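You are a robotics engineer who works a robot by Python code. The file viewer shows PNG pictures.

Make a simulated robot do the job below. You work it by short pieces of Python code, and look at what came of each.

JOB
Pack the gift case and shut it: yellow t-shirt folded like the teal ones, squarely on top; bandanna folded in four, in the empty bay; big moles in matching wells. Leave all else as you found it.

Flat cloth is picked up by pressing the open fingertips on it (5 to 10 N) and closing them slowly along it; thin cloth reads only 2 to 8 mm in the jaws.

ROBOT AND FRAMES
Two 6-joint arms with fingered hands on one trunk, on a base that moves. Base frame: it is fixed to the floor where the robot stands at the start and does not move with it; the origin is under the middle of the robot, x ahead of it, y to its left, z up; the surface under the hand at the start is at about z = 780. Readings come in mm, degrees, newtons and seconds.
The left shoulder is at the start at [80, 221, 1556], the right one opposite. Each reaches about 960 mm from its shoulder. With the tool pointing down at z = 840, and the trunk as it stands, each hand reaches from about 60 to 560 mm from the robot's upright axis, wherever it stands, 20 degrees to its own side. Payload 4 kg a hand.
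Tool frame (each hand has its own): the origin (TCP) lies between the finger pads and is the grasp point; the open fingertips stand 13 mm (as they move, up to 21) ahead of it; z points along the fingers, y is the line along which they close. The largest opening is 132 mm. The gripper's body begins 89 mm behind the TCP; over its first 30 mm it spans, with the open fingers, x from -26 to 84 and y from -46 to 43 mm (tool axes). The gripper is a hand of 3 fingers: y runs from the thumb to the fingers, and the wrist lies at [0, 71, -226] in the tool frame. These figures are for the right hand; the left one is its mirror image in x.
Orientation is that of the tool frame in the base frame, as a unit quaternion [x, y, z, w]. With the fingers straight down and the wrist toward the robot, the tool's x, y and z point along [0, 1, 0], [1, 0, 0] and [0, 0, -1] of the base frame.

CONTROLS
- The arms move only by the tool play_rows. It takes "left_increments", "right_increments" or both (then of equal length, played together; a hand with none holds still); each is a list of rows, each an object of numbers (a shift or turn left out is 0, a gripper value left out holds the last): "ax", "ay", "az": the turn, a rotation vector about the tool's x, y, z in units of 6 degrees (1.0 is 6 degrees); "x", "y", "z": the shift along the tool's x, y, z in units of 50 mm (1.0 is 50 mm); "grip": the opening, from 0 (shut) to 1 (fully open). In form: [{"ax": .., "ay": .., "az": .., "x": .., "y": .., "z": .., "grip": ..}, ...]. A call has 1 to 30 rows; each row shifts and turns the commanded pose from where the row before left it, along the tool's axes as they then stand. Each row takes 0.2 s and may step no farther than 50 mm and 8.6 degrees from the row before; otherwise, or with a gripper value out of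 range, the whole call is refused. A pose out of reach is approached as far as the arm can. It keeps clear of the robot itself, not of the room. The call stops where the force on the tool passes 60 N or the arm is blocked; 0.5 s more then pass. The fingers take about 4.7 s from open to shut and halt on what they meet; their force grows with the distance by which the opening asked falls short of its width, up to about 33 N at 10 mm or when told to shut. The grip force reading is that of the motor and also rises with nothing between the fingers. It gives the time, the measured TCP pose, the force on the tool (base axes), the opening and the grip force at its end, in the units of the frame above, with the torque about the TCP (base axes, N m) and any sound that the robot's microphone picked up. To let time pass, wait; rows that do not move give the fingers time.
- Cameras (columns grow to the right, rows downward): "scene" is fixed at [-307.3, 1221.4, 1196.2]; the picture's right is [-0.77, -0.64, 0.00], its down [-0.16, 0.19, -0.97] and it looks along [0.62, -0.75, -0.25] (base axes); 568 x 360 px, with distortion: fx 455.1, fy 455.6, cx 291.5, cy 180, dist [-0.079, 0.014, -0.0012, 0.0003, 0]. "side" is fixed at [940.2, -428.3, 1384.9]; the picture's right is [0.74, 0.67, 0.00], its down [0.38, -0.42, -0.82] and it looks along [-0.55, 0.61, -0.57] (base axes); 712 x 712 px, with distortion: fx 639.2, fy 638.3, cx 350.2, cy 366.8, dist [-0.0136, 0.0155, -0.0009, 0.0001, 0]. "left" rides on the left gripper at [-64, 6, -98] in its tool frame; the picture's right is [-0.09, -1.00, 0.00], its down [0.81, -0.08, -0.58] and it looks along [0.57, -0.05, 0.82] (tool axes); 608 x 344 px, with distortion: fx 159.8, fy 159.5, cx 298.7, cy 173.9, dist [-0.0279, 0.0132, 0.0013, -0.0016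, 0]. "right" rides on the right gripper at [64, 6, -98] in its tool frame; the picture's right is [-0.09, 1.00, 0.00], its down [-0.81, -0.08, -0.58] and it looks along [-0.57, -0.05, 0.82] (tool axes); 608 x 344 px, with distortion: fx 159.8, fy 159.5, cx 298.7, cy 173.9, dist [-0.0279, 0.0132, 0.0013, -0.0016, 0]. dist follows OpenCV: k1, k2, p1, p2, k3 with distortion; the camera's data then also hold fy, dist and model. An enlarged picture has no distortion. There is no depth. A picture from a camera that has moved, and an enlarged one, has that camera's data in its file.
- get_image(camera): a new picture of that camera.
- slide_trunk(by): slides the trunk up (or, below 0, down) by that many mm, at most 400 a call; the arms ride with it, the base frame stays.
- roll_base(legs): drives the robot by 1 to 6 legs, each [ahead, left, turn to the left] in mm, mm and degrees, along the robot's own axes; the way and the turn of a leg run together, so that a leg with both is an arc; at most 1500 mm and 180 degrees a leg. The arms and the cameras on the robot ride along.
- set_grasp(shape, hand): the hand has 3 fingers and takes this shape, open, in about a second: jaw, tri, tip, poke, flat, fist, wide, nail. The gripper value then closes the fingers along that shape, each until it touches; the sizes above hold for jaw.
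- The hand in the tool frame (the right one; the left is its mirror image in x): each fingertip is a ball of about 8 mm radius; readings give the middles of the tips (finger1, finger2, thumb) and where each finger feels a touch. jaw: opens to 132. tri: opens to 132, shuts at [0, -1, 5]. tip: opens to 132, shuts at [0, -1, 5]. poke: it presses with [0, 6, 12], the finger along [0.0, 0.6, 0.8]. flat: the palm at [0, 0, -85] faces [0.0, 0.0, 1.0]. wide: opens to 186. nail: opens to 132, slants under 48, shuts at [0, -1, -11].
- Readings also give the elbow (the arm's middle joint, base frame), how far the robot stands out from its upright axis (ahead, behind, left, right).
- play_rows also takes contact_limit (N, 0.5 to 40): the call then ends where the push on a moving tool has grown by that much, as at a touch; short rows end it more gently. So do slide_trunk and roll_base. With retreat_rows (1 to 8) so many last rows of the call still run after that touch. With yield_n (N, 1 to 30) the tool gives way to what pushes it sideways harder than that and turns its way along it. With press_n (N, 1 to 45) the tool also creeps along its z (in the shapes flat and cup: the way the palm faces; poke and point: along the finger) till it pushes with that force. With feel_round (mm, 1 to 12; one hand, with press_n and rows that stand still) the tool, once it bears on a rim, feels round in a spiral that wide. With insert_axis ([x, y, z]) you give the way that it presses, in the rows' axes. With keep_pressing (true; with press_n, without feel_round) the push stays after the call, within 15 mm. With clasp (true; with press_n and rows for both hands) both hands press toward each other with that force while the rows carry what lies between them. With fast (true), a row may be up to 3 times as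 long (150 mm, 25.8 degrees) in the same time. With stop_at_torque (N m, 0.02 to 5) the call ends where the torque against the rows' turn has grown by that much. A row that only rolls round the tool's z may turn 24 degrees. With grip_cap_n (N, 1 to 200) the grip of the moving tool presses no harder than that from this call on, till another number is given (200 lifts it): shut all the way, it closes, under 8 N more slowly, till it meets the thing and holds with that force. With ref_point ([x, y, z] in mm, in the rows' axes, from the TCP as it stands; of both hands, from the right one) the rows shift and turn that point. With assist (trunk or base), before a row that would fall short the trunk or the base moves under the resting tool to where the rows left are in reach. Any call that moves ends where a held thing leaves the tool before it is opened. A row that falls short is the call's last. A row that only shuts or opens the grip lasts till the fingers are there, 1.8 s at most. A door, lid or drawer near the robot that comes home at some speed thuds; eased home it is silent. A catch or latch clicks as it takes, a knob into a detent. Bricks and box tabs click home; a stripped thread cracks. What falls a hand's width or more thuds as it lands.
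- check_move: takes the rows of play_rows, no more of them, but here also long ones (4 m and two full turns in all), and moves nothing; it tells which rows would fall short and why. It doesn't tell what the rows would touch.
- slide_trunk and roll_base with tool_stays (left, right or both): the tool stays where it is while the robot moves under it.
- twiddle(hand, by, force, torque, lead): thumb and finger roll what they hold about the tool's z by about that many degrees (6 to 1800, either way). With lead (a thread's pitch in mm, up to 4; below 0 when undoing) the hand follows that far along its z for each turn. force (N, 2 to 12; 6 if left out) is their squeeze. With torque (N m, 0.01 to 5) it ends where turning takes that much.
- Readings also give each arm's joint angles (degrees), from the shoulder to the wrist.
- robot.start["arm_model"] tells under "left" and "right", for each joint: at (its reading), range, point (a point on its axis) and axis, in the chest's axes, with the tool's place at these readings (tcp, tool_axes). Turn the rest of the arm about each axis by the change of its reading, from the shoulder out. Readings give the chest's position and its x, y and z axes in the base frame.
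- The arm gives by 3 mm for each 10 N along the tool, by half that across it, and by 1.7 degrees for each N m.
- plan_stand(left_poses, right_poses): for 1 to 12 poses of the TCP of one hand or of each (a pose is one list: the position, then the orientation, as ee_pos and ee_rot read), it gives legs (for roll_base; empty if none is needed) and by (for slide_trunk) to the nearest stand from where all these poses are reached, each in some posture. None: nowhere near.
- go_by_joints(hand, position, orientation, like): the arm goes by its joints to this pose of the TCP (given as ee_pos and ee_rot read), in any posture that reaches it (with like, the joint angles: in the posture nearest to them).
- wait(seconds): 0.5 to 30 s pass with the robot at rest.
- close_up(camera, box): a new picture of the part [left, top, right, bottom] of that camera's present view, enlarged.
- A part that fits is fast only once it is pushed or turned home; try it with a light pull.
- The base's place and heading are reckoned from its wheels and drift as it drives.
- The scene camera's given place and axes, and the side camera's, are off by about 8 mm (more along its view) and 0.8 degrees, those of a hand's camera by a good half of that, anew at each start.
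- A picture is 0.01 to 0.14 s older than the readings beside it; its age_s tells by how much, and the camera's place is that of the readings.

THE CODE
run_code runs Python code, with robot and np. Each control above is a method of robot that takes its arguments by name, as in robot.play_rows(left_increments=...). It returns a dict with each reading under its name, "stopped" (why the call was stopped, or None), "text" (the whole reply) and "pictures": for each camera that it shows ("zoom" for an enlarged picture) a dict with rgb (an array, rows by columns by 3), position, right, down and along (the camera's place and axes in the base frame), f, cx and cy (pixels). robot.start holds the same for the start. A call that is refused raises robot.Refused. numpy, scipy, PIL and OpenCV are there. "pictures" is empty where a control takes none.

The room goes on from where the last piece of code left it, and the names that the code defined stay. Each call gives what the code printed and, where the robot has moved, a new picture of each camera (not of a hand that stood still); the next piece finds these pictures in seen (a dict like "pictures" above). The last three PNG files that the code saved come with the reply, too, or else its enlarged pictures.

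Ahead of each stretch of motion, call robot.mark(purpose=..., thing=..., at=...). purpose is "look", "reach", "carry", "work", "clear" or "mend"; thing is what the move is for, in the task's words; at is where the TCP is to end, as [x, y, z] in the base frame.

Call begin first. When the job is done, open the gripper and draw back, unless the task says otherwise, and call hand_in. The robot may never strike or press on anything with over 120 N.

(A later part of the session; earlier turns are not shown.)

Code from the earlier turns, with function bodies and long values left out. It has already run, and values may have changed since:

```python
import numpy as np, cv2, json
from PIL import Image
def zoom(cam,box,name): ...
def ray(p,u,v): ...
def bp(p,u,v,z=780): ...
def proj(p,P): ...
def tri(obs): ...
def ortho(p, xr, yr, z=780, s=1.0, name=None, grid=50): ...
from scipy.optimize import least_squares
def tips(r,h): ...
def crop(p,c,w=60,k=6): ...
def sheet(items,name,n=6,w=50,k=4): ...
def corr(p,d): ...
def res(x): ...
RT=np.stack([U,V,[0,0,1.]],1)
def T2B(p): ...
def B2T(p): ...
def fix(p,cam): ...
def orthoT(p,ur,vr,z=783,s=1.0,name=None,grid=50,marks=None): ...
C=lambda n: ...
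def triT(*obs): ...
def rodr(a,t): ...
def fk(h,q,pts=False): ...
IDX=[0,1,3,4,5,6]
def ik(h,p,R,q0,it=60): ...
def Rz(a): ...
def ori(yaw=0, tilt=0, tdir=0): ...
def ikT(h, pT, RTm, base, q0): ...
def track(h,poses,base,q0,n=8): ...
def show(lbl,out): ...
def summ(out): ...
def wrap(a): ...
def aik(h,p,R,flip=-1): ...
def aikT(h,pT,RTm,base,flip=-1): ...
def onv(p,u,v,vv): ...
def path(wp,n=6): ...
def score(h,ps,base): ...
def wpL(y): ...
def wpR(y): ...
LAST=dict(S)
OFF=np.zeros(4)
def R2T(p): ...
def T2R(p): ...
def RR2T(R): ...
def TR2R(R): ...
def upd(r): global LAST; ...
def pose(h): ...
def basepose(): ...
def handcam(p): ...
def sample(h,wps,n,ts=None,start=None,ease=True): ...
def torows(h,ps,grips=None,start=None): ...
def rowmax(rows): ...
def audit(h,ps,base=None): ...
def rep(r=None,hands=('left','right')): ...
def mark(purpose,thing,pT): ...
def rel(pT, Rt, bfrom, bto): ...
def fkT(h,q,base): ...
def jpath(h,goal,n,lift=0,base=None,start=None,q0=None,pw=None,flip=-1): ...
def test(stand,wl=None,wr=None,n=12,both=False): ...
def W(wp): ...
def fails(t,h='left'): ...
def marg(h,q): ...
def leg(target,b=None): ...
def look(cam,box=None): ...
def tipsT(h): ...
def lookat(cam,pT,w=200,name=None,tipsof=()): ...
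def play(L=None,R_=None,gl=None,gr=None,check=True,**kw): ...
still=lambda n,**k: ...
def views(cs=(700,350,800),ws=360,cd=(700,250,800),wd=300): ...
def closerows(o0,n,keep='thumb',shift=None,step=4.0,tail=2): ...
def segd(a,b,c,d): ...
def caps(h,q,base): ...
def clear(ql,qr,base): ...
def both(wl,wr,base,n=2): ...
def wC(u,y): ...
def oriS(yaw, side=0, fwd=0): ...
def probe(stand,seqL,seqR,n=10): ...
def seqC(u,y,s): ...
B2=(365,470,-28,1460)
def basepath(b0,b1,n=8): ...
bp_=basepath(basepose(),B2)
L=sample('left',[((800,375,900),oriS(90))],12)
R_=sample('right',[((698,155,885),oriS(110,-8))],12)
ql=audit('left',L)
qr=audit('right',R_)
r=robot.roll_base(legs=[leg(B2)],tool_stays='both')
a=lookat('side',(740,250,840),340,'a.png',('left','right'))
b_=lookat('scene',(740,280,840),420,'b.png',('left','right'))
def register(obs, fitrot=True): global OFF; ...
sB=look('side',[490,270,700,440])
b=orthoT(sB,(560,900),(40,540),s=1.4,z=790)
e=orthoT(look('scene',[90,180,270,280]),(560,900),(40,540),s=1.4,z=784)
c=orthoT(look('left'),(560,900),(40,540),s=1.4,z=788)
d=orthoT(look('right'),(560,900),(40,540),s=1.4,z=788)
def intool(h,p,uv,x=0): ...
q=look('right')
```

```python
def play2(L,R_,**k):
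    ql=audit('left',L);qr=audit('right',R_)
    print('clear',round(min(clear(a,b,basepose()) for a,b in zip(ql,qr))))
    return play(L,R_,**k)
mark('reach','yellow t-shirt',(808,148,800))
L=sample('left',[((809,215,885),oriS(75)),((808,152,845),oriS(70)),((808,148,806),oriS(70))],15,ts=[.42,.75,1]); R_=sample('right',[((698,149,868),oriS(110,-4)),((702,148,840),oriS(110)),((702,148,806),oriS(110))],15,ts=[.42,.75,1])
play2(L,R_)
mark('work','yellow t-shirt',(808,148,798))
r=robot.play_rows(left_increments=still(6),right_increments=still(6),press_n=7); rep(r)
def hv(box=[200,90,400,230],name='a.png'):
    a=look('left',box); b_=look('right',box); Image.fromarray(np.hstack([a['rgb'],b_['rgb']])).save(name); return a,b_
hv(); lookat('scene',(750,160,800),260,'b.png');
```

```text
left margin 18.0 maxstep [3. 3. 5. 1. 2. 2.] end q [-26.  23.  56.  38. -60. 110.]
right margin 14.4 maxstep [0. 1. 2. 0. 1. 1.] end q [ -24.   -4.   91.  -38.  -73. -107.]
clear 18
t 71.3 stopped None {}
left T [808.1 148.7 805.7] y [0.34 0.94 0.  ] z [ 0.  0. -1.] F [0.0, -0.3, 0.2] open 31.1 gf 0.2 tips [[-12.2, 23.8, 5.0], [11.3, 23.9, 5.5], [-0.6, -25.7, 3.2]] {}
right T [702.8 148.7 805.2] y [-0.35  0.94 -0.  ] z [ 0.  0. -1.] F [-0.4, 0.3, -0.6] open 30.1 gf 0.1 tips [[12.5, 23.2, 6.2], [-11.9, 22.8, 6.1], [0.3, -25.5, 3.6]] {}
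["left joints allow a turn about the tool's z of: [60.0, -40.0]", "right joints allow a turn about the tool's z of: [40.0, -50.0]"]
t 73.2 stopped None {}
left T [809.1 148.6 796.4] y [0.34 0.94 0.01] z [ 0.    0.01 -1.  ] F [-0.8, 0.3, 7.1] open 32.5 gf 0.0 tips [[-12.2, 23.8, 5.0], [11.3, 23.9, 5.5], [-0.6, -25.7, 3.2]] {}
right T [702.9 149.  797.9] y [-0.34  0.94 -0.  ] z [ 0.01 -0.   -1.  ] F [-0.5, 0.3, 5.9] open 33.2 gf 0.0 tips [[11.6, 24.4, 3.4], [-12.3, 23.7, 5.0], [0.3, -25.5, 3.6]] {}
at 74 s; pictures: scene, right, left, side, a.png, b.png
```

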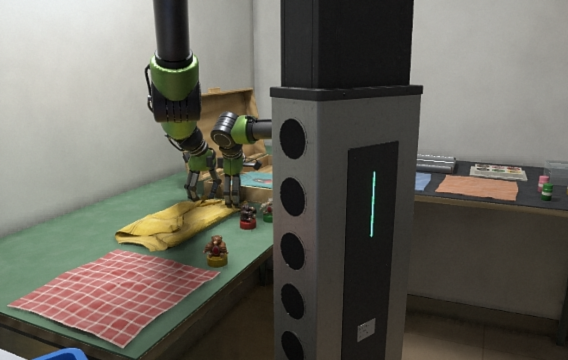

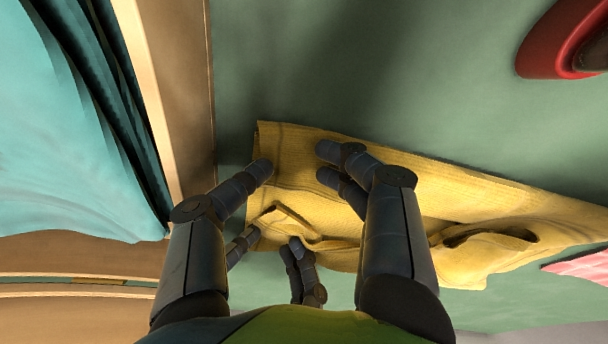

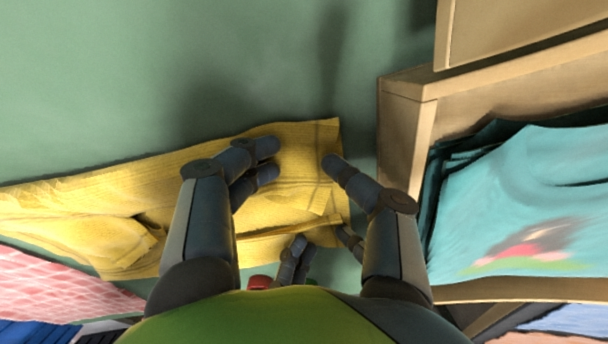

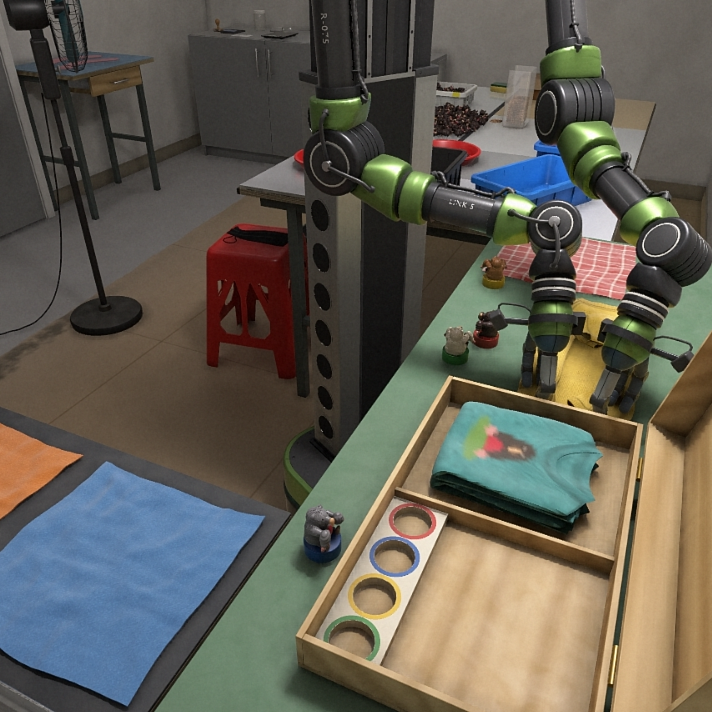

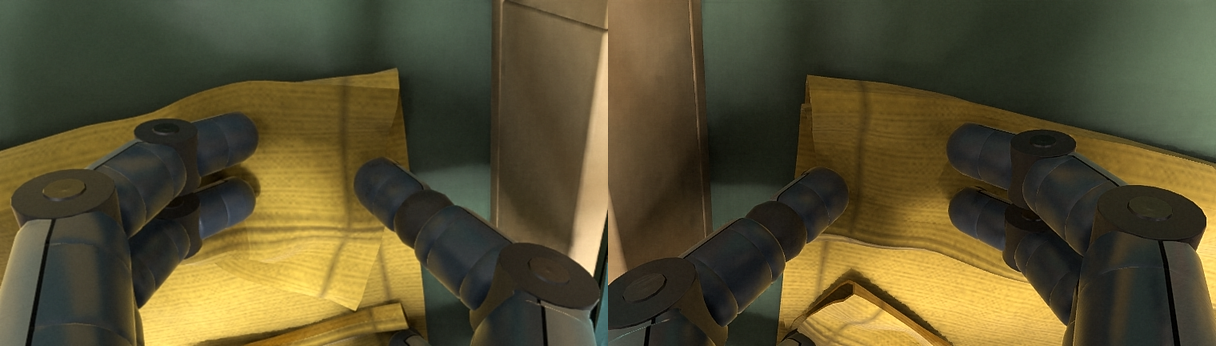

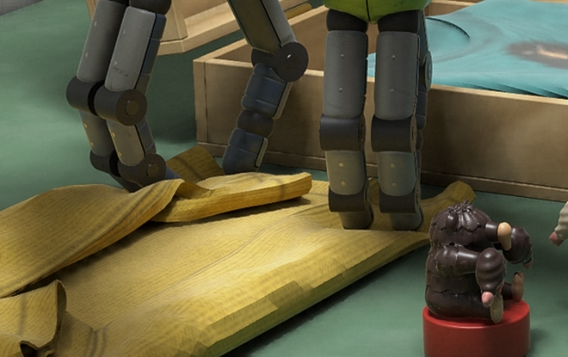

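```python
mark('work','yellow t-shirt',(813,162,795))
r=robot.play_rows(left_increments=closerows(32,8,'fingers',15),right_increments=closerows(32,8,'fingers',15),press_n=7); rep(r)
hv(); lookat('scene',(750,160,800),260,'b.png');
e=orthoT(look('scene',[90,180,270,280]),(620,900),(40,540),s=1.4,z=784); c=orthoT(look('right'),(620,900),(40,540),s=1.4,z=788)
Image.fromarray(np.hstack([e,c])).save('o1.png')
```

```text
t 76.1 stopped None {}
left T [814.1 161.7 793.2] y [0.34 0.94 0.  ] z [ 0.  0. -1.] F [-0.8, -2.5, 8.3] open 11.2 gf 32.8 tips [[-11.9, 6.8, 3.0], [12.1, 8.1, 2.3], [-0.3, -3.7, -1.1]] {}
right T [698.7 162.2 794.6] y [-0.35  0.94 -0.  ] z [ 0.01 -0.   -1.  ] F [1.6, -1.9, 5.8] open 10.5 gf 33.1 tips [[12.3, 5.6, 1.8], [-12.2, 8.5, 3.6], [0.2, -6.7, -0.9]] {}
at 76 s; pictures: scene, right, left, side, a.png, b.png, o1.png
```

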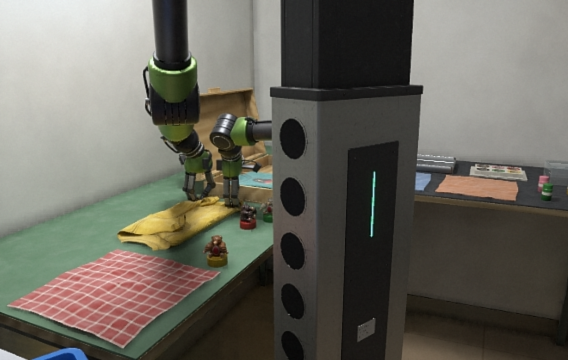

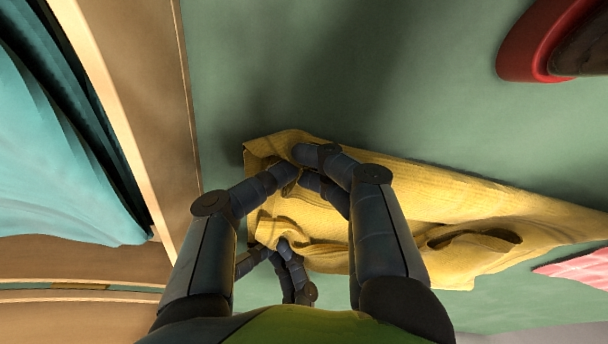

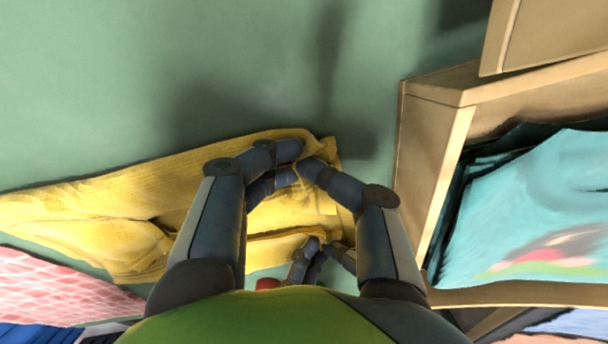

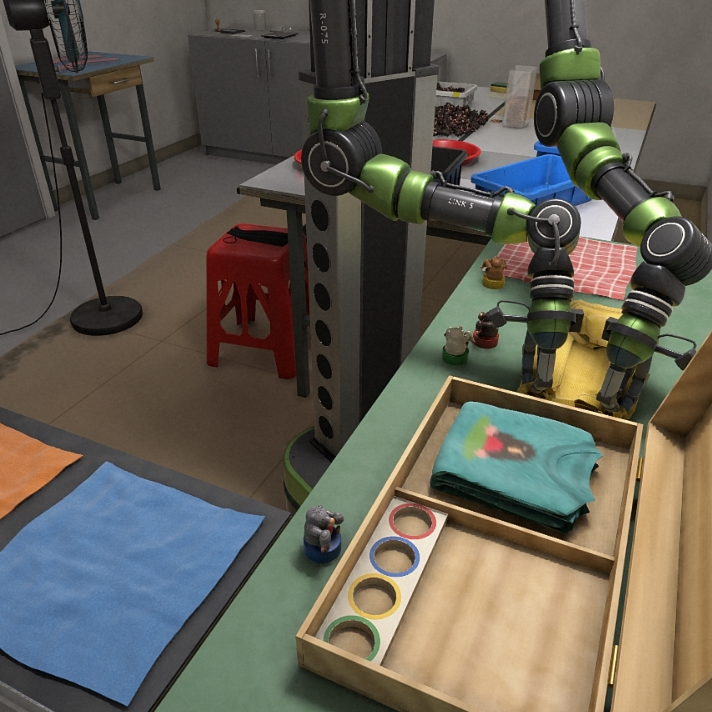

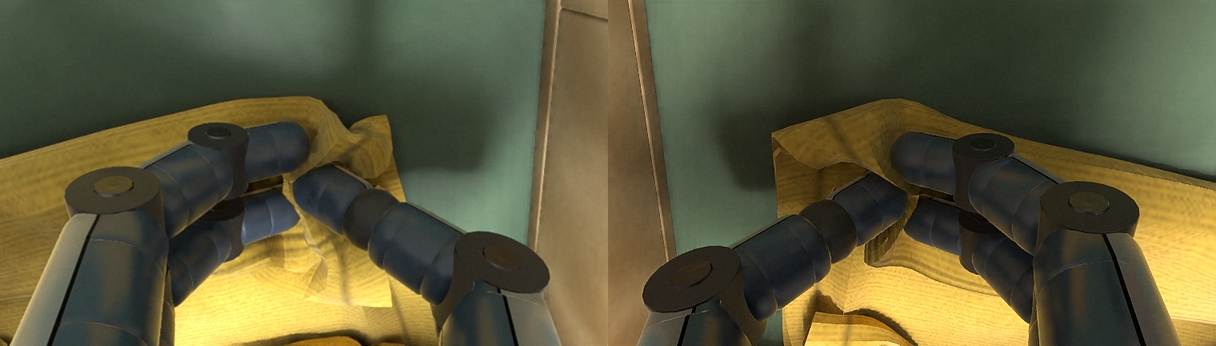

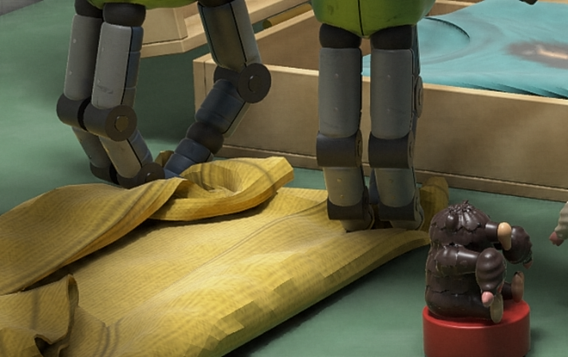

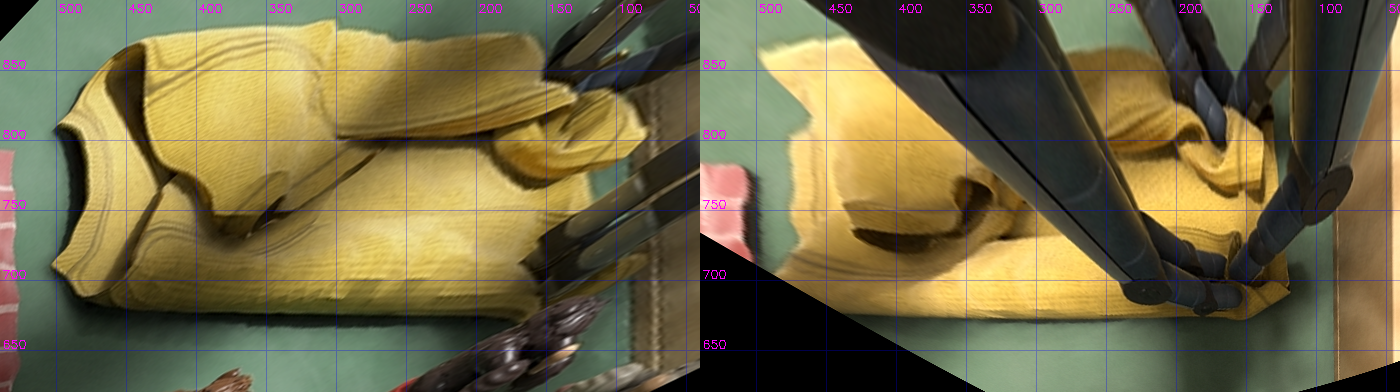

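```python
mark('work','yellow t-shirt',(818,185,850))
L=sample('left',[((816,168,822),oriS(71,1)),((818,185,852),oriS(72,3))],8); R_=sample('right',[((697,168,822),oriS(109,-2)),((696,185,852),oriS(108,-7))],8)
play2(L,R_)
hv([170,60,430,260]); lookat('scene',(750,220,820),300,'b.png'); lookat('side',(755,170,820),220,'c.png');
```

```text
left margin 31.4 maxstep [0. 1. 2. 0. 2. 1.] end q [-22.  18.  71.  37. -72. 116.]
right margin 14.9 maxstep [1. 1. 2. 0. 1. 1.] end q [ -29.   -9.  104.  -37.  -78. -101.]
clear 29
t 78.2 stopped None {}
left T [817.5 186.5 848.8] y [ 0.31  0.95 -0.  ] z [-0.05  0.02 -1.  ] F [-0.2, -0.2, 0.1] open 10.8 gf 33.2 tips [[-12.3, 6.4, 1.7], [12.1, 8.1, 2.3], [-0.3, -3.7, -1.1]] {}
right T [695.3 186.1 849. ] y [-0.31  0.95  0.01] z [ 0.1   0.04 -0.99] F [0.3, -0.1, -0.6] open 10.5 gf 33.0 tips [[11.9, 6.8, 4.0], [-11.3, 7.1, 2.9], [-0.2, -4.3, -1.0]] {}
["left joints allow a turn about the tool's z of: [180.0, -40.0]", "right joints allow a turn about the tool's z of: [60.0, -60.0]"]
at 78 s; pictures: scene, right, left, side, a.png, b.png, c.png
```

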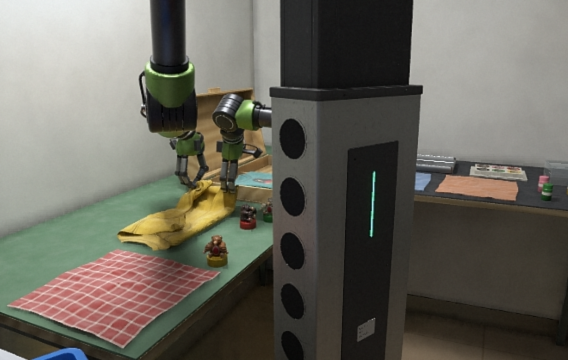

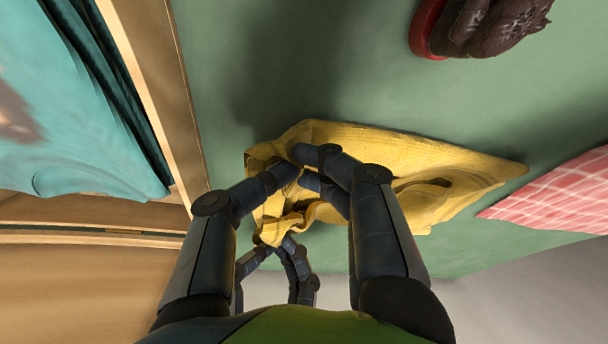

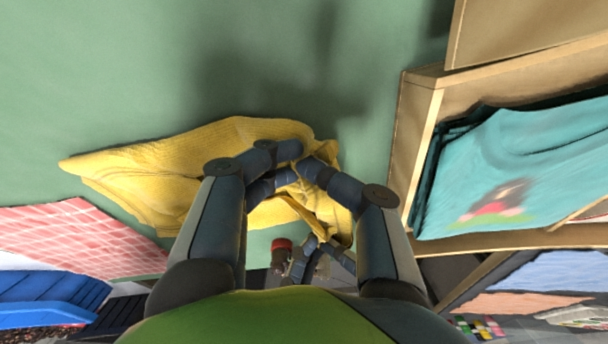

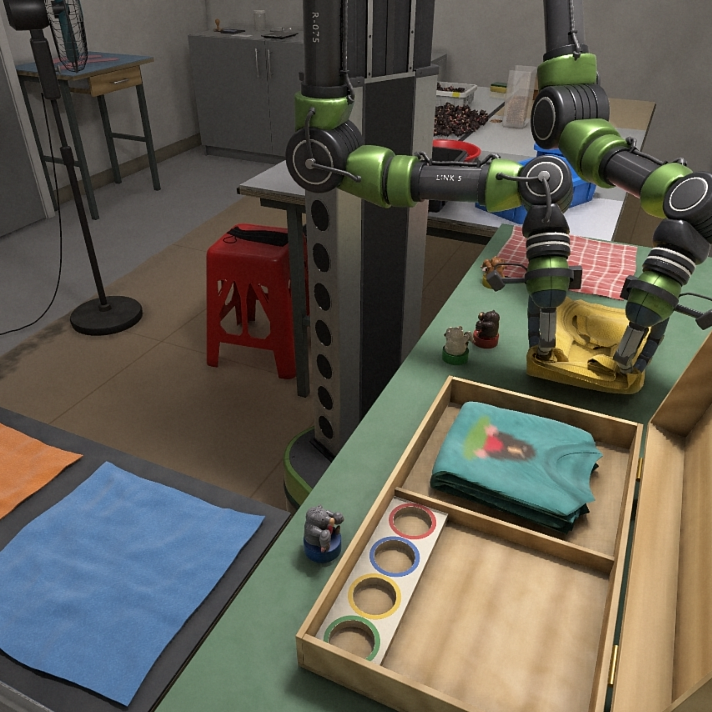

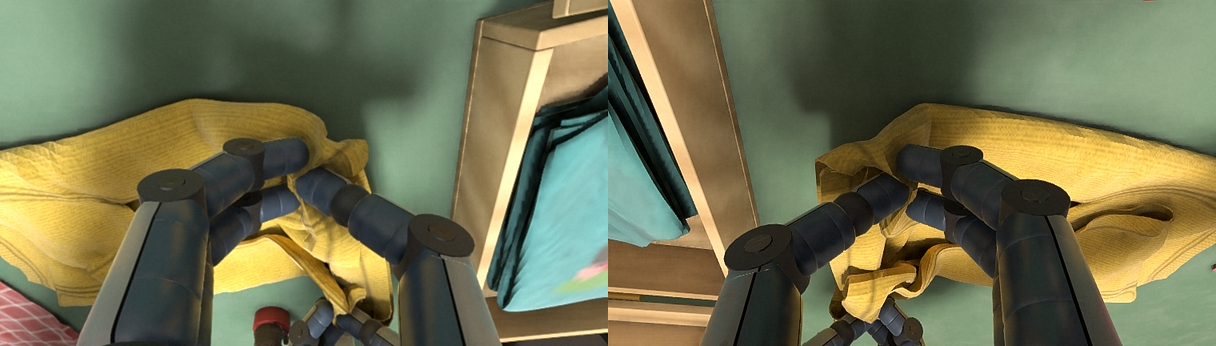

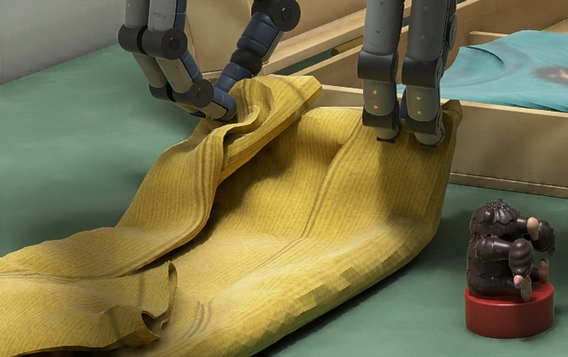

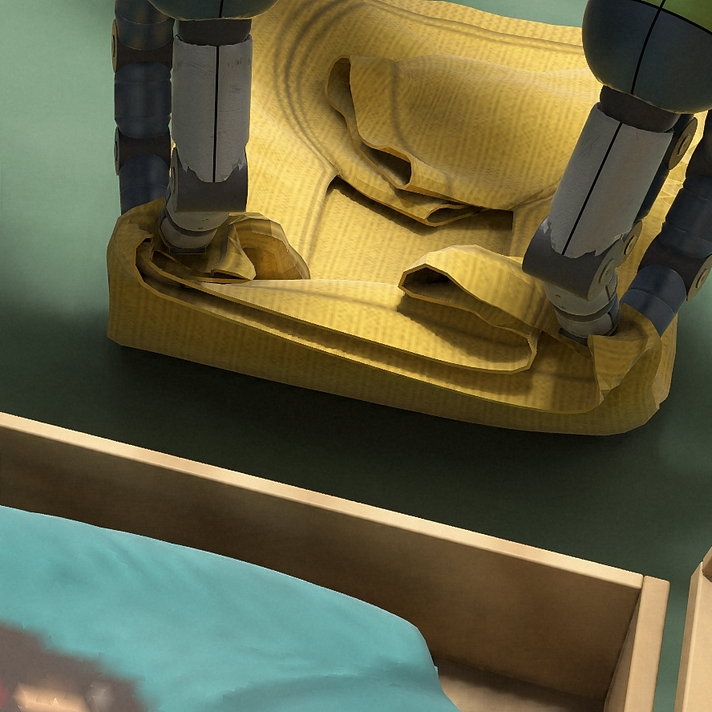

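```python
mark('work','yellow t-shirt',(826,424,832))
pts=[(232,900,.4),(300,918,.65),(372,890,.9),(412,850,1),(424,832,1)]
L=sample('left',[((820+6*s,v,z),oriS(72,12*s)) for v,z,s in pts],20); R_=sample('right',[((696+4*s,v,z),oriS(108,-28*s)) for v,z,s in pts],20)
play2(L,R_)
hv([150,50,450,270]); lookat('scene',(760,400,810),300,'b.png'); lookat('side',(760,390,810),280,'c.png');
```

```text
left margin 16.8 maxstep [3. 2. 3. 1. 3. 2.] end q [  5.   2.  88.  41. -96. 101.]
right margin 12.7 maxstep [4. 1. 3. 1. 2. 6.] end q [-69.  -6.  94. -48. -84. -52.]
clear 37
t 82.8 stopped None {}
left T [827.1 424.  831.4] y [0.31 0.95 0.  ] z [-0.19  0.06 -0.98] F [0.1, -0.6, 0.5] open 10.8 gf 32.8 tips [[-12.3, 6.4, 1.7], [12.1, 8.1, 2.3], [-0.3, -3.7, -1.1]] {}
right T [700.1 424.2 831.5] y [-0.31  0.95 -0.  ] z [ 0.45  0.14 -0.88] F [0.8, -0.8, 0.8] open 10.5 gf 32.8 tips [[11.9, 6.8, 4.0], [-11.7, 7.6, 1.6], [-0.2, -4.3, -1.0]] {}
["left joints allow a turn about the tool's z of: [30.0, -70.0]", "right joints allow a turn about the tool's z of: [240.0, -90.0]"]
at 83 s; pictures: scene, right, left, side, a.png, b.png, c.png
```

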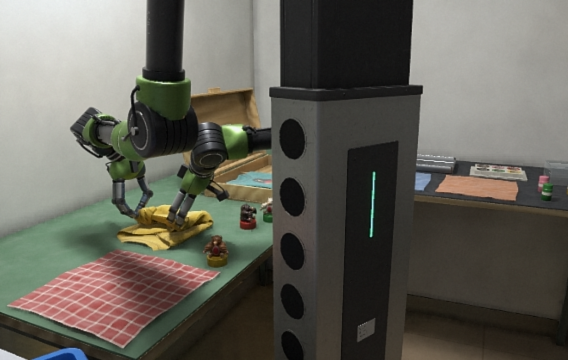

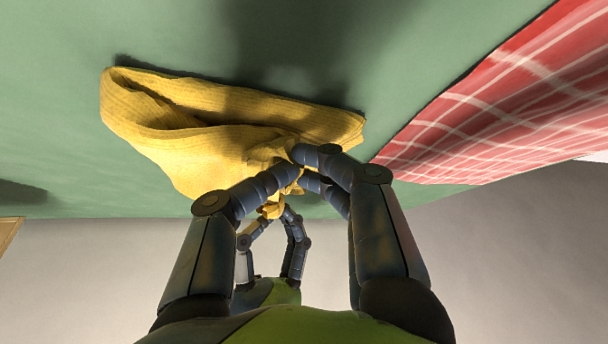

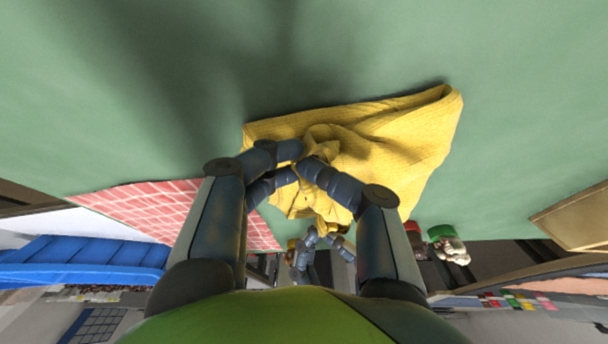

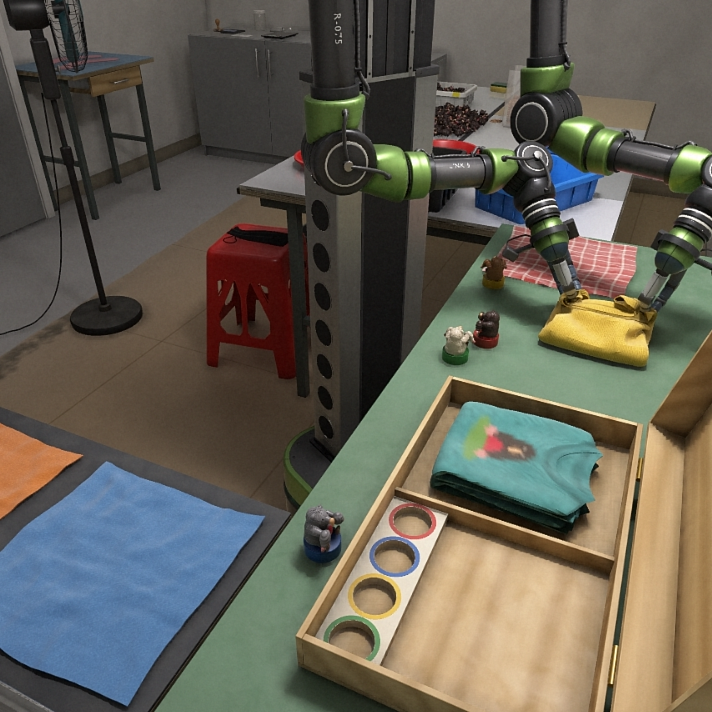

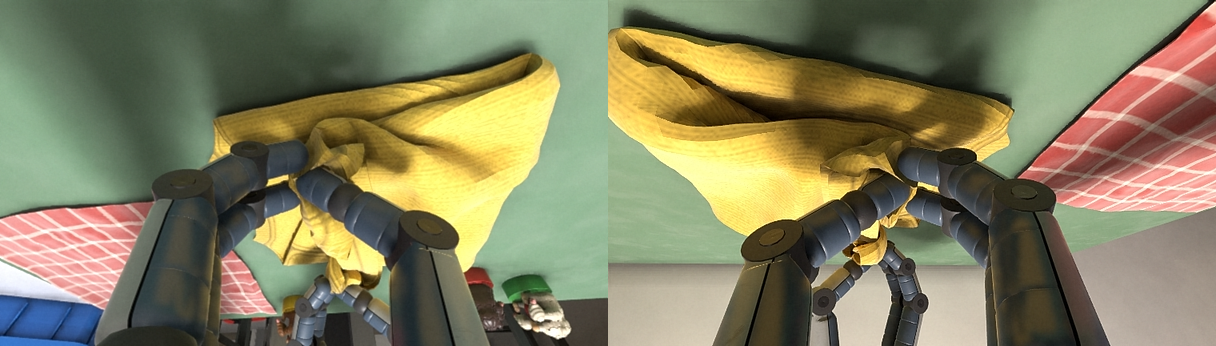

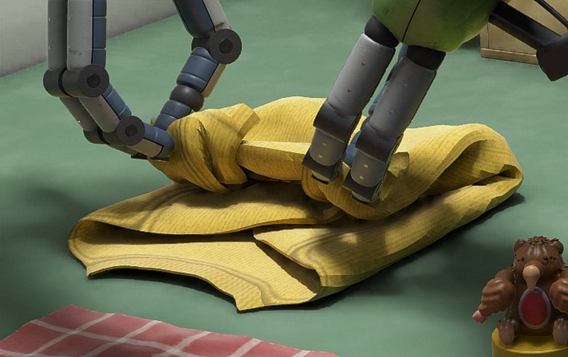

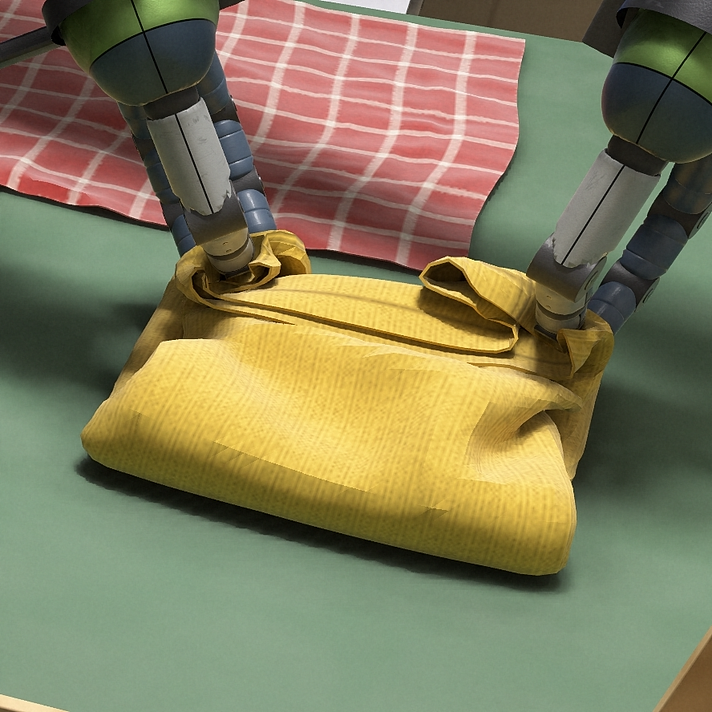

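```python
def quad(ur,vr,s=2.0,zs=(784,792,790,790),name='o1.png',sbox=[90,180,270,280],dbox=[490,260,700,440],grid=50):
    e=orthoT(look('scene',sbox),ur,vr,s=s,z=zs[0],grid=grid); b=orthoT(look('side',dbox),ur,vr,s=s,z=zs[1],grid=grid)
    c=orthoT(look('left'),ur,vr,s=s,z=zs[2],grid=grid); d=orthoT(look('right'),ur,vr,s=s,z=zs[3],grid=grid)
    Image.fromarray(np.vstack([np.hstack([e,b]),np.hstack([c,d])])).save(name)
quad((640,890),(240,560),s=2.0)
```

```text
at 83 s; pictures: o1.png
```

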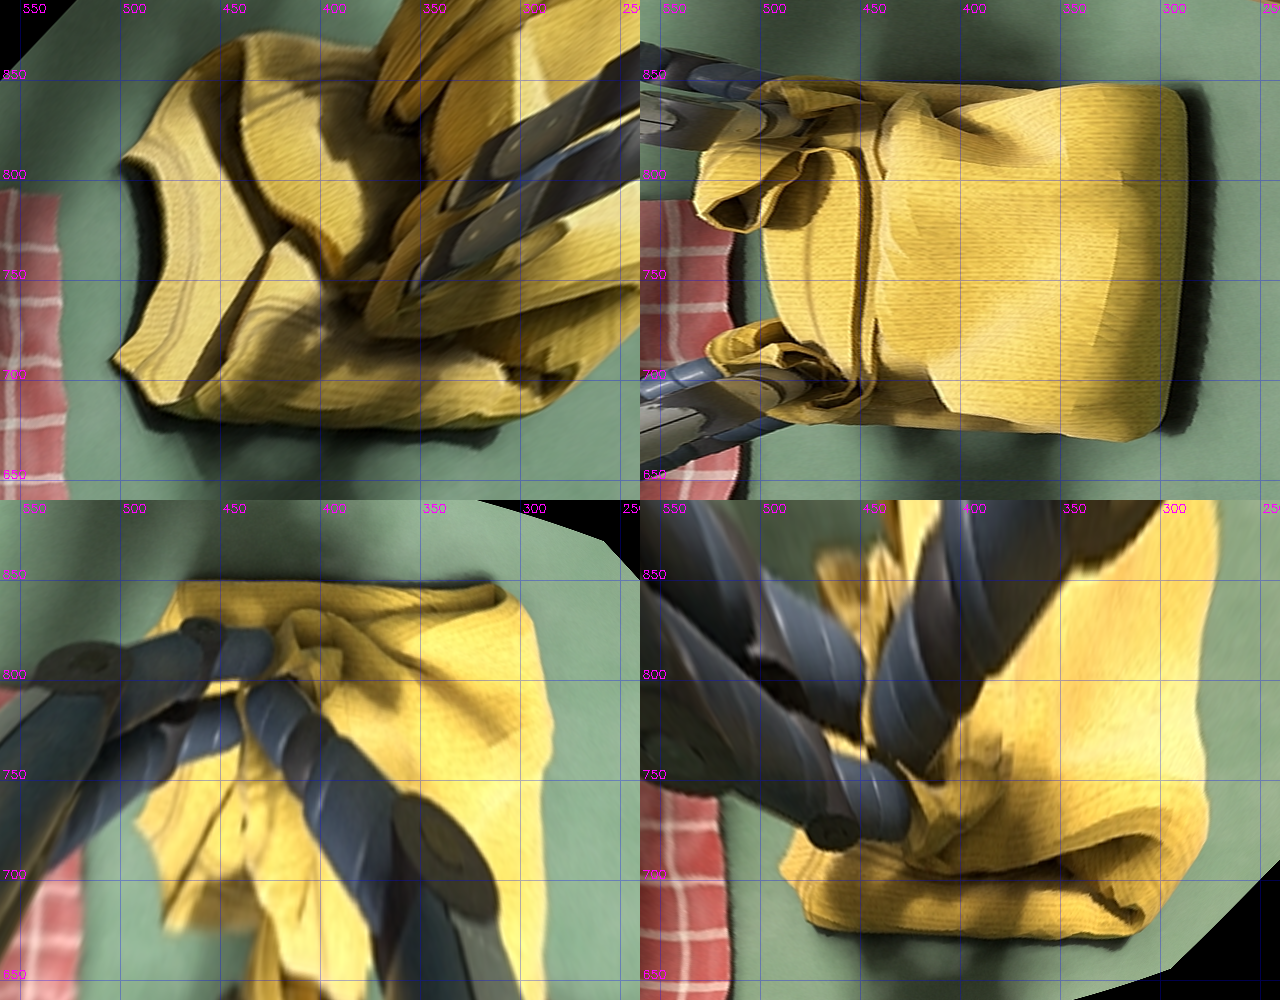

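```python
mark('work','yellow t-shirt',(823,422,826))
n1,n2=5,7
pL=(np.array([828,440,823.]),oriS(74,12)); pR=(np.array([699,433,822.]),oriS(106,-27))
L=sample('left',[pL],n1)+sample('left',[((822,423,829),oriS(76,12,-8))],n2,start=pL,ease=False)
R_=sample('right',[pR],n1)+sample('right',[((704,416,828),oriS(104,-25,-8))],n2,start=pR,ease=False)
g=[0]*n1+[8,14,20,26,32,38,38]
play2(L,R_,gl=g,gr=g)
hv([150,50,450,270]); lookat('scene',(760,400,810),300,'b.png'); lookat('side',(760,390,810),280,'c.png');
```

```text
left margin 18.9 maxstep [1. 0. 0. 1. 0. 1.] end q [  1.   2.  89.  34. -94. 108.]
right margin 17.3 maxstep [1. 1. 1. 1. 1. 1.] end q [-63.  -7.  95. -39. -81. -58.]
clear 31
t 85.8 stopped None {}
left T [821.9 423.  829. ] y [0.27 0.95 0.13] z [-0.17  0.18 -0.97] F [0.1, 0.1, 0.5] open 38.1 gf 0.0 tips [[-11.7, 26.7, 4.9], [12.2, 25.9, 6.2], [0.2, -28.1, 3.6]] {}
right T [703.9 416.5 827.8] y [-0.3   0.95  0.12] z [ 0.37  0.23 -0.9 ] F [-0.6, -0.6, 0.4] open 37.4 gf 0.0 tips [[12.4, 27.5, 5.5], [-12.7, 26.4, 4.7], [-0.1, -27.8, 4.0]] {}
["left joints allow a turn about the tool's z of: [30.0, -60.0]", "right joints allow a turn about the tool's z of: [250.0, -80.0]"]
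at 86 s; pictures: scene, right, left, side, a.png, b.png, c.png
```

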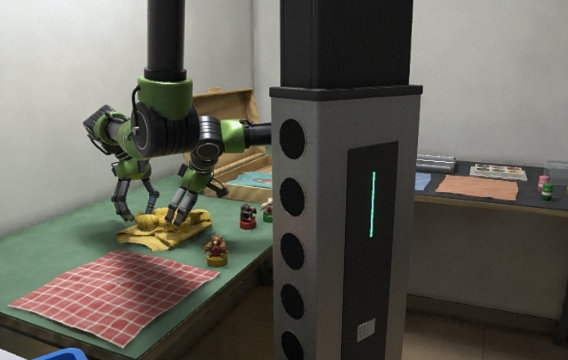

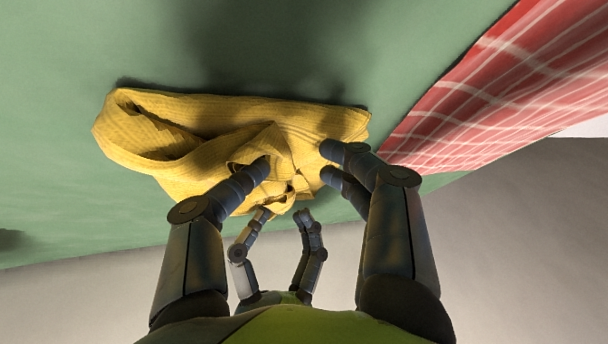

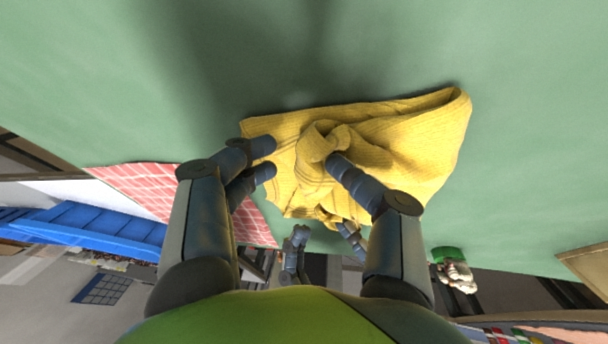

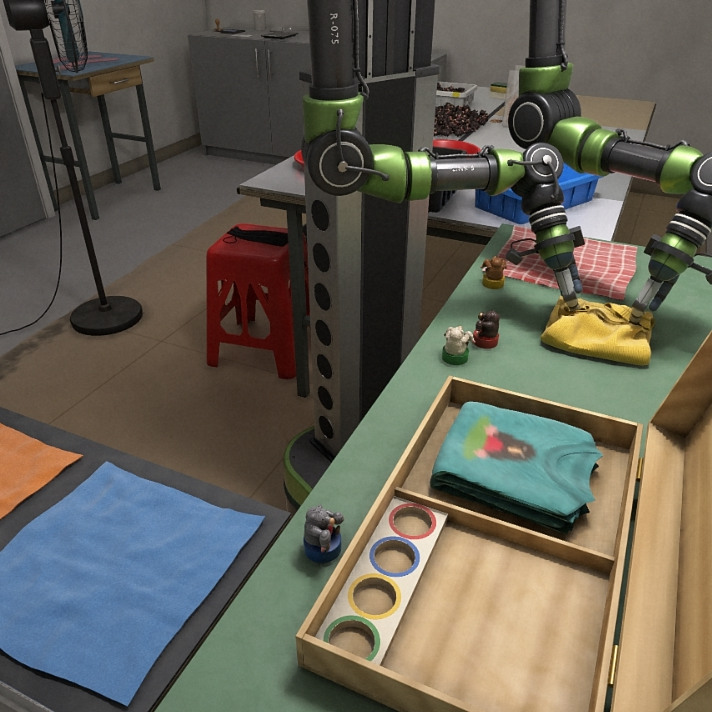

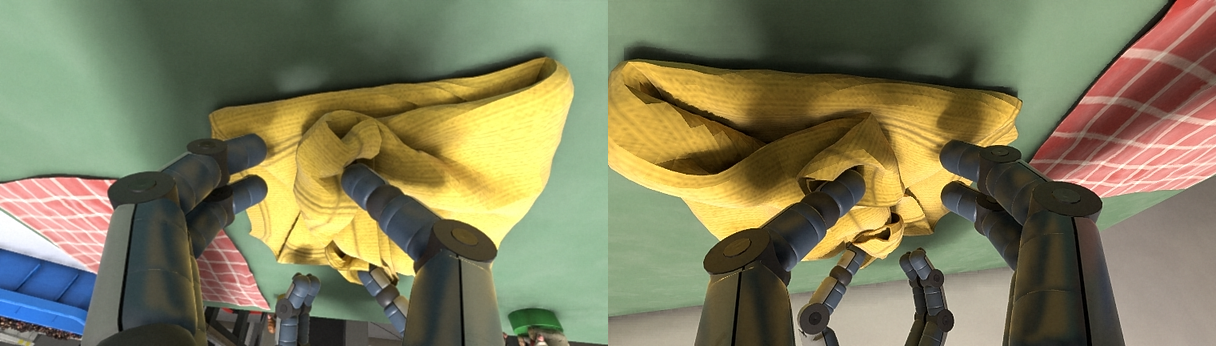

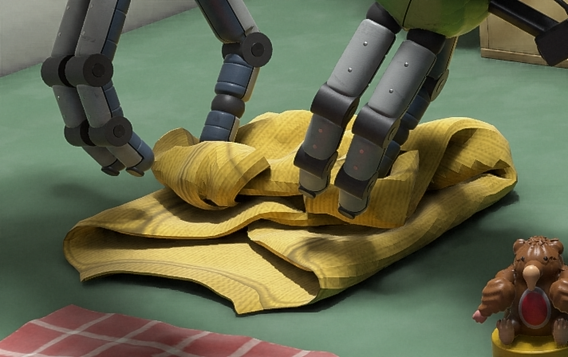

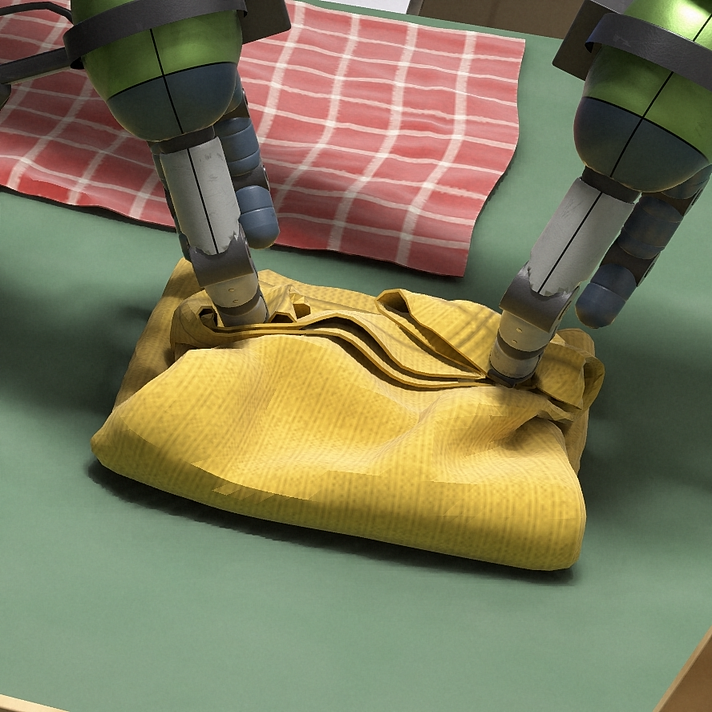

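```python
def thumbpose(h,pt,R): return (np.array(pt,float)-R@np.array(LAST[h+'_fingertips'][2]),R)
mark('work','yellow t-shirt',(828,525,820))
wl=[thumbpose('left',p,oriS(*a)) for p,a in [((815,387,824),(77,12,-10)),((816,392,820),(78,12,-12)),((819,440,819),(79,12,-16)),((822,500,812),(80,12,-18))]]
wr=[thumbpose('right',p,oriS(*a)) for p,a in [((711,375,826),(103,-25,-10)),((709,380,819),(102,-25,-12)),((706,437,818),(101,-26,-16)),((704,498,811),(100,-27,-18))]]
ts=[.14,.24,.6,1]
L=sample('left',wl,24,ts=ts,ease=False);R_=sample('right',wr,24,ts=ts,ease=False)
play2(L,R_)
hv([150,50,520,270]); lookat('scene',(760,400,810),300,'b.png'); lookat('side',(760,400,810),280,'c.png');
```

```text
left margin 16.0 maxstep [1. 0. 0. 1. 0. 1.] end q [ 10.  -2.  93.  24. -99. 102.]
right margin 15.1 maxstep [1. 1. 1. 1. 1. 1.] end q [-73.  -1.  88. -34. -81. -46.]
clear 12
t 91.9 stopped None {}
left T [828.5 524.8 823.7] y [0.22 0.93 0.3 ] z [-0.15  0.34 -0.93] F [0.2, -1.1, 1.5] open 38.1 gf 0.2 tips [[-11.7, 26.7, 4.9], [12.2, 25.9, 6.2], [0.2, -28.1, 3.6]] {}
right T [694.6 521.  821.2] y [-0.3   0.91  0.27] z [ 0.38  0.38 -0.85] F [-0.3, -1.4, 0.3] open 37.4 gf 0.1 tips [[12.4, 27.5, 5.5], [-12.7, 26.4, 4.7], [-0.1, -27.8, 4.0]] {}
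["left joints allow a turn about the tool's z of: [20.0, -70.0]", "right joints allow a turn about the tool's z of: [240.0, -100.0]"]
at 92 s; pictures: scene, right, left, side, a.png, b.png, c.png
```

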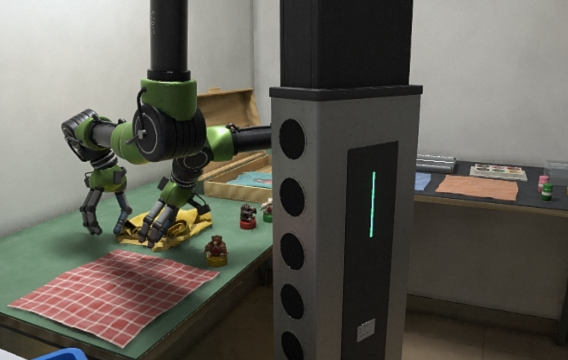

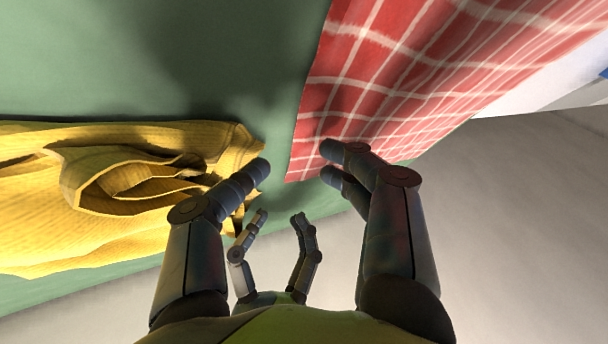

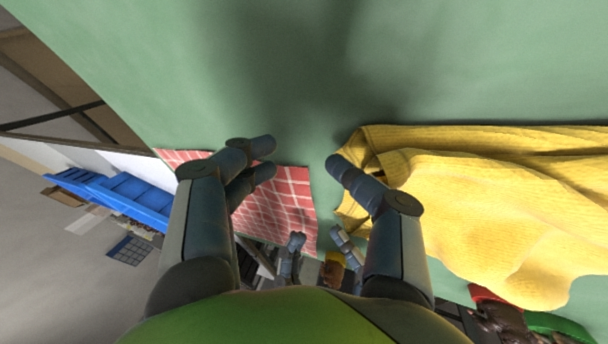

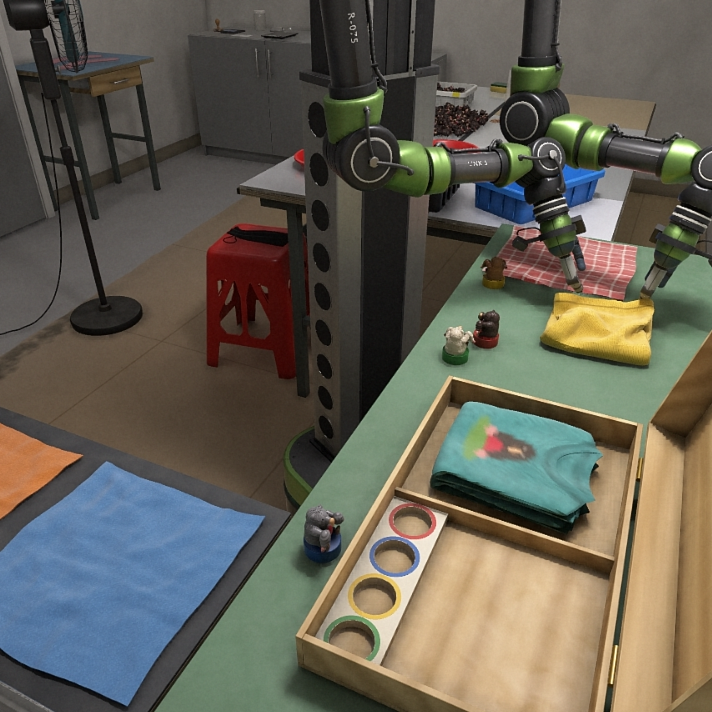

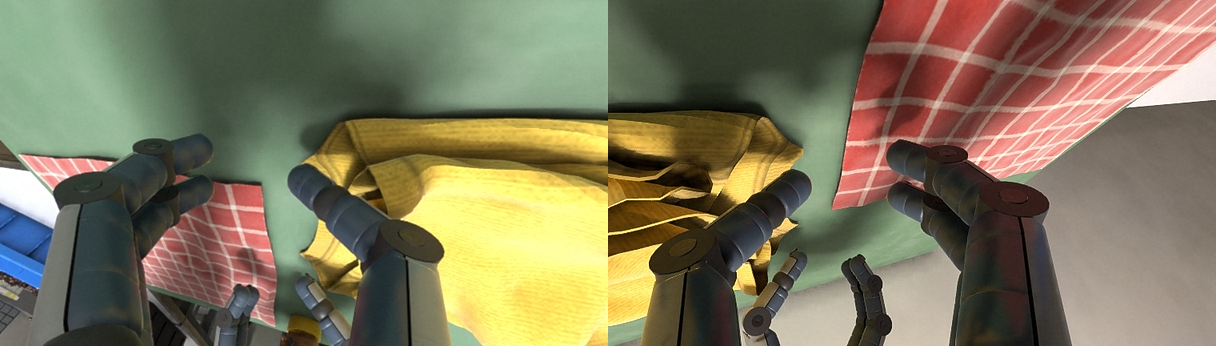

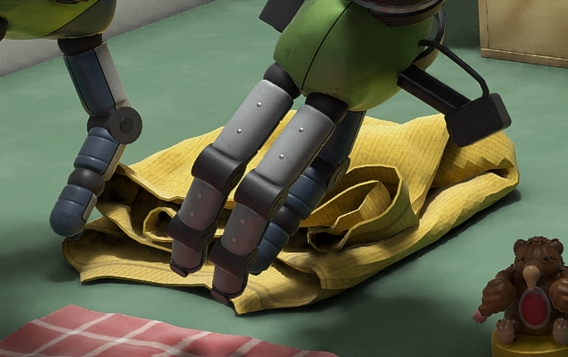

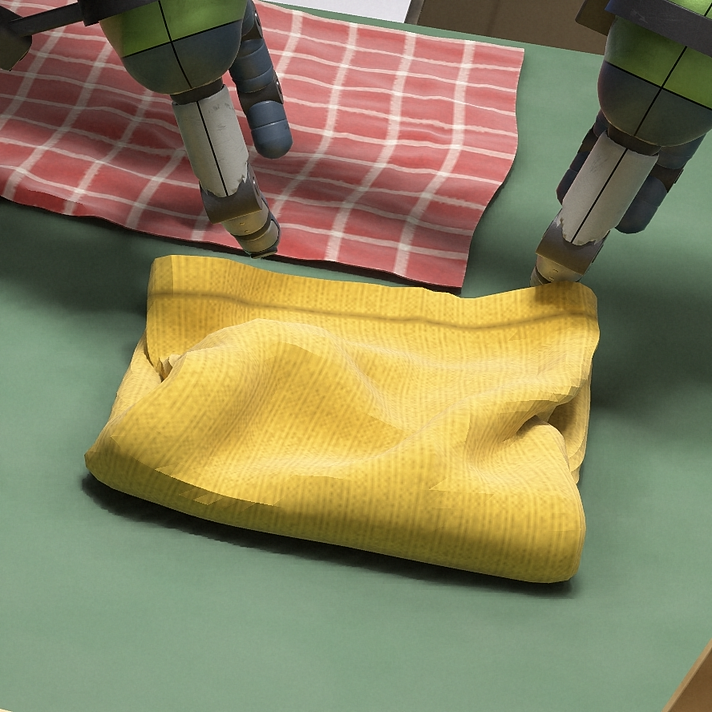

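```python
def lay(v,y,side=0):
    return [(np.array(p,float),ori(y,t)@rodr([0,1,0],np.radians(side))) for p,t in [((790,v,1045),0),((800,v,1000),5),((760,v,930),15),((700,v,865),25),((650,v,838),30),((645,v,838),0),((590,v,842),-15),((590,v,900),-10)]]
out=[]
for yl,yr in [(155,190),(150,185),(145,185)]:
  for hd,vb in [(0,-40),(-10,-60),(-20,-70)]:
    best=None
    for ub in (130,170,210,250,290):
        for cz in (1380,1430,1480,1530,1580):
            b=(ub,vb,hd,cz); s=both(lay(28,yl),lay(-86,yr),b,0)
            if s[2] is not None:
                k=(round(min(s[0],s[1])),round(s[0]),round(s[1]),round(s[2]),yl,yr,b)
                if best is None or k>best: best=k
    print(best)
```

```text
None
(-2, -2, 0, 25, 155, 190, (130, -60, -10, 1380))
(3, 4, 3, 25, 155, 190, (130, -70, -20, 1530))
(0, 0, 3, 25, 150, 185, (130, -40, 0, 1380))
(9, 9, 9, 25, 150, 185, (130, -60, -10, 1530))
(4, 4, 10, 25, 150, 185, (130, -70, -20, 1530))
(6, 11, 6, 25, 145, 185, (130, -40, 0, 1530))
(10, 14, 10, 26, 145, 185, (130, -60, -10, 1580))
(4, 4, 10, 25, 145, 185, (130, -70, -20, 1530))
at 92 s; pictures: none, as the robot has not moved
```

```python
mark('reach','yellow t-shirt',(815,298,862))
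L=sample('left',[((826,490,868),oriS(76,11,-12)),((820,380,882),oriS(68,6,-4)),((816,298,862),oriS(64,1,0))],14,ts=[.25,.62,1])
R_=sample('right',[((696,488,868),oriS(100,-24,-12)),((700,378,882),oriS(99,-11,-4)),((704,298,862),oriS(99,-2,0))],14,ts=[.25,.62,1])
play2(L,R_,gl=36,gr=36)
hv([100,40,450,270]); lookat('scene',(760,400,810),300,'b.png')
quad((640,890),(240,560),s=2.0,zs=(784,795,795,795))
```

```text
left margin 10.9 maxstep [3. 1. 2. 2. 2. 1.] end q [-12.   5.  90.  39. -86. 105.]
right margin 13.0 maxstep [3. 0. 3. 1. 3. 5.] end q [ -48.    0.   96.  -40. -100.  -84.]
clear 1
t 95.2 stopped None {}
left T [814.4 297.2 862.9] y [0.44 0.9  0.  ] z [-0.01  0.01 -1.  ] F [0.3, 0.0, 0.4] open 35.7 gf 0.1 tips [[-11.9, 25.7, 4.8], [11.7, 26.4, 5.2], [-0.1, -26.3, 3.9]] {}
right T [704.  297.1 862.3] y [-0.16  0.99  0.  ] z [ 0.03  0.01 -1.  ] F [-0.1, 0.5, -0.3] open 35.7 gf 0.0 tips [[11.9, 26.3, 4.7], [-11.8, 26.2, 5.2], [-0.2, -27.1, 3.8]] {}
["left joints allow a turn about the tool's z of: [50.0, -30.0]", "right joints allow a turn about the tool's z of: [20.0, -80.0]"]
at 95 s; pictures: scene, right, left, side, a.png, b.png, o1.png
```

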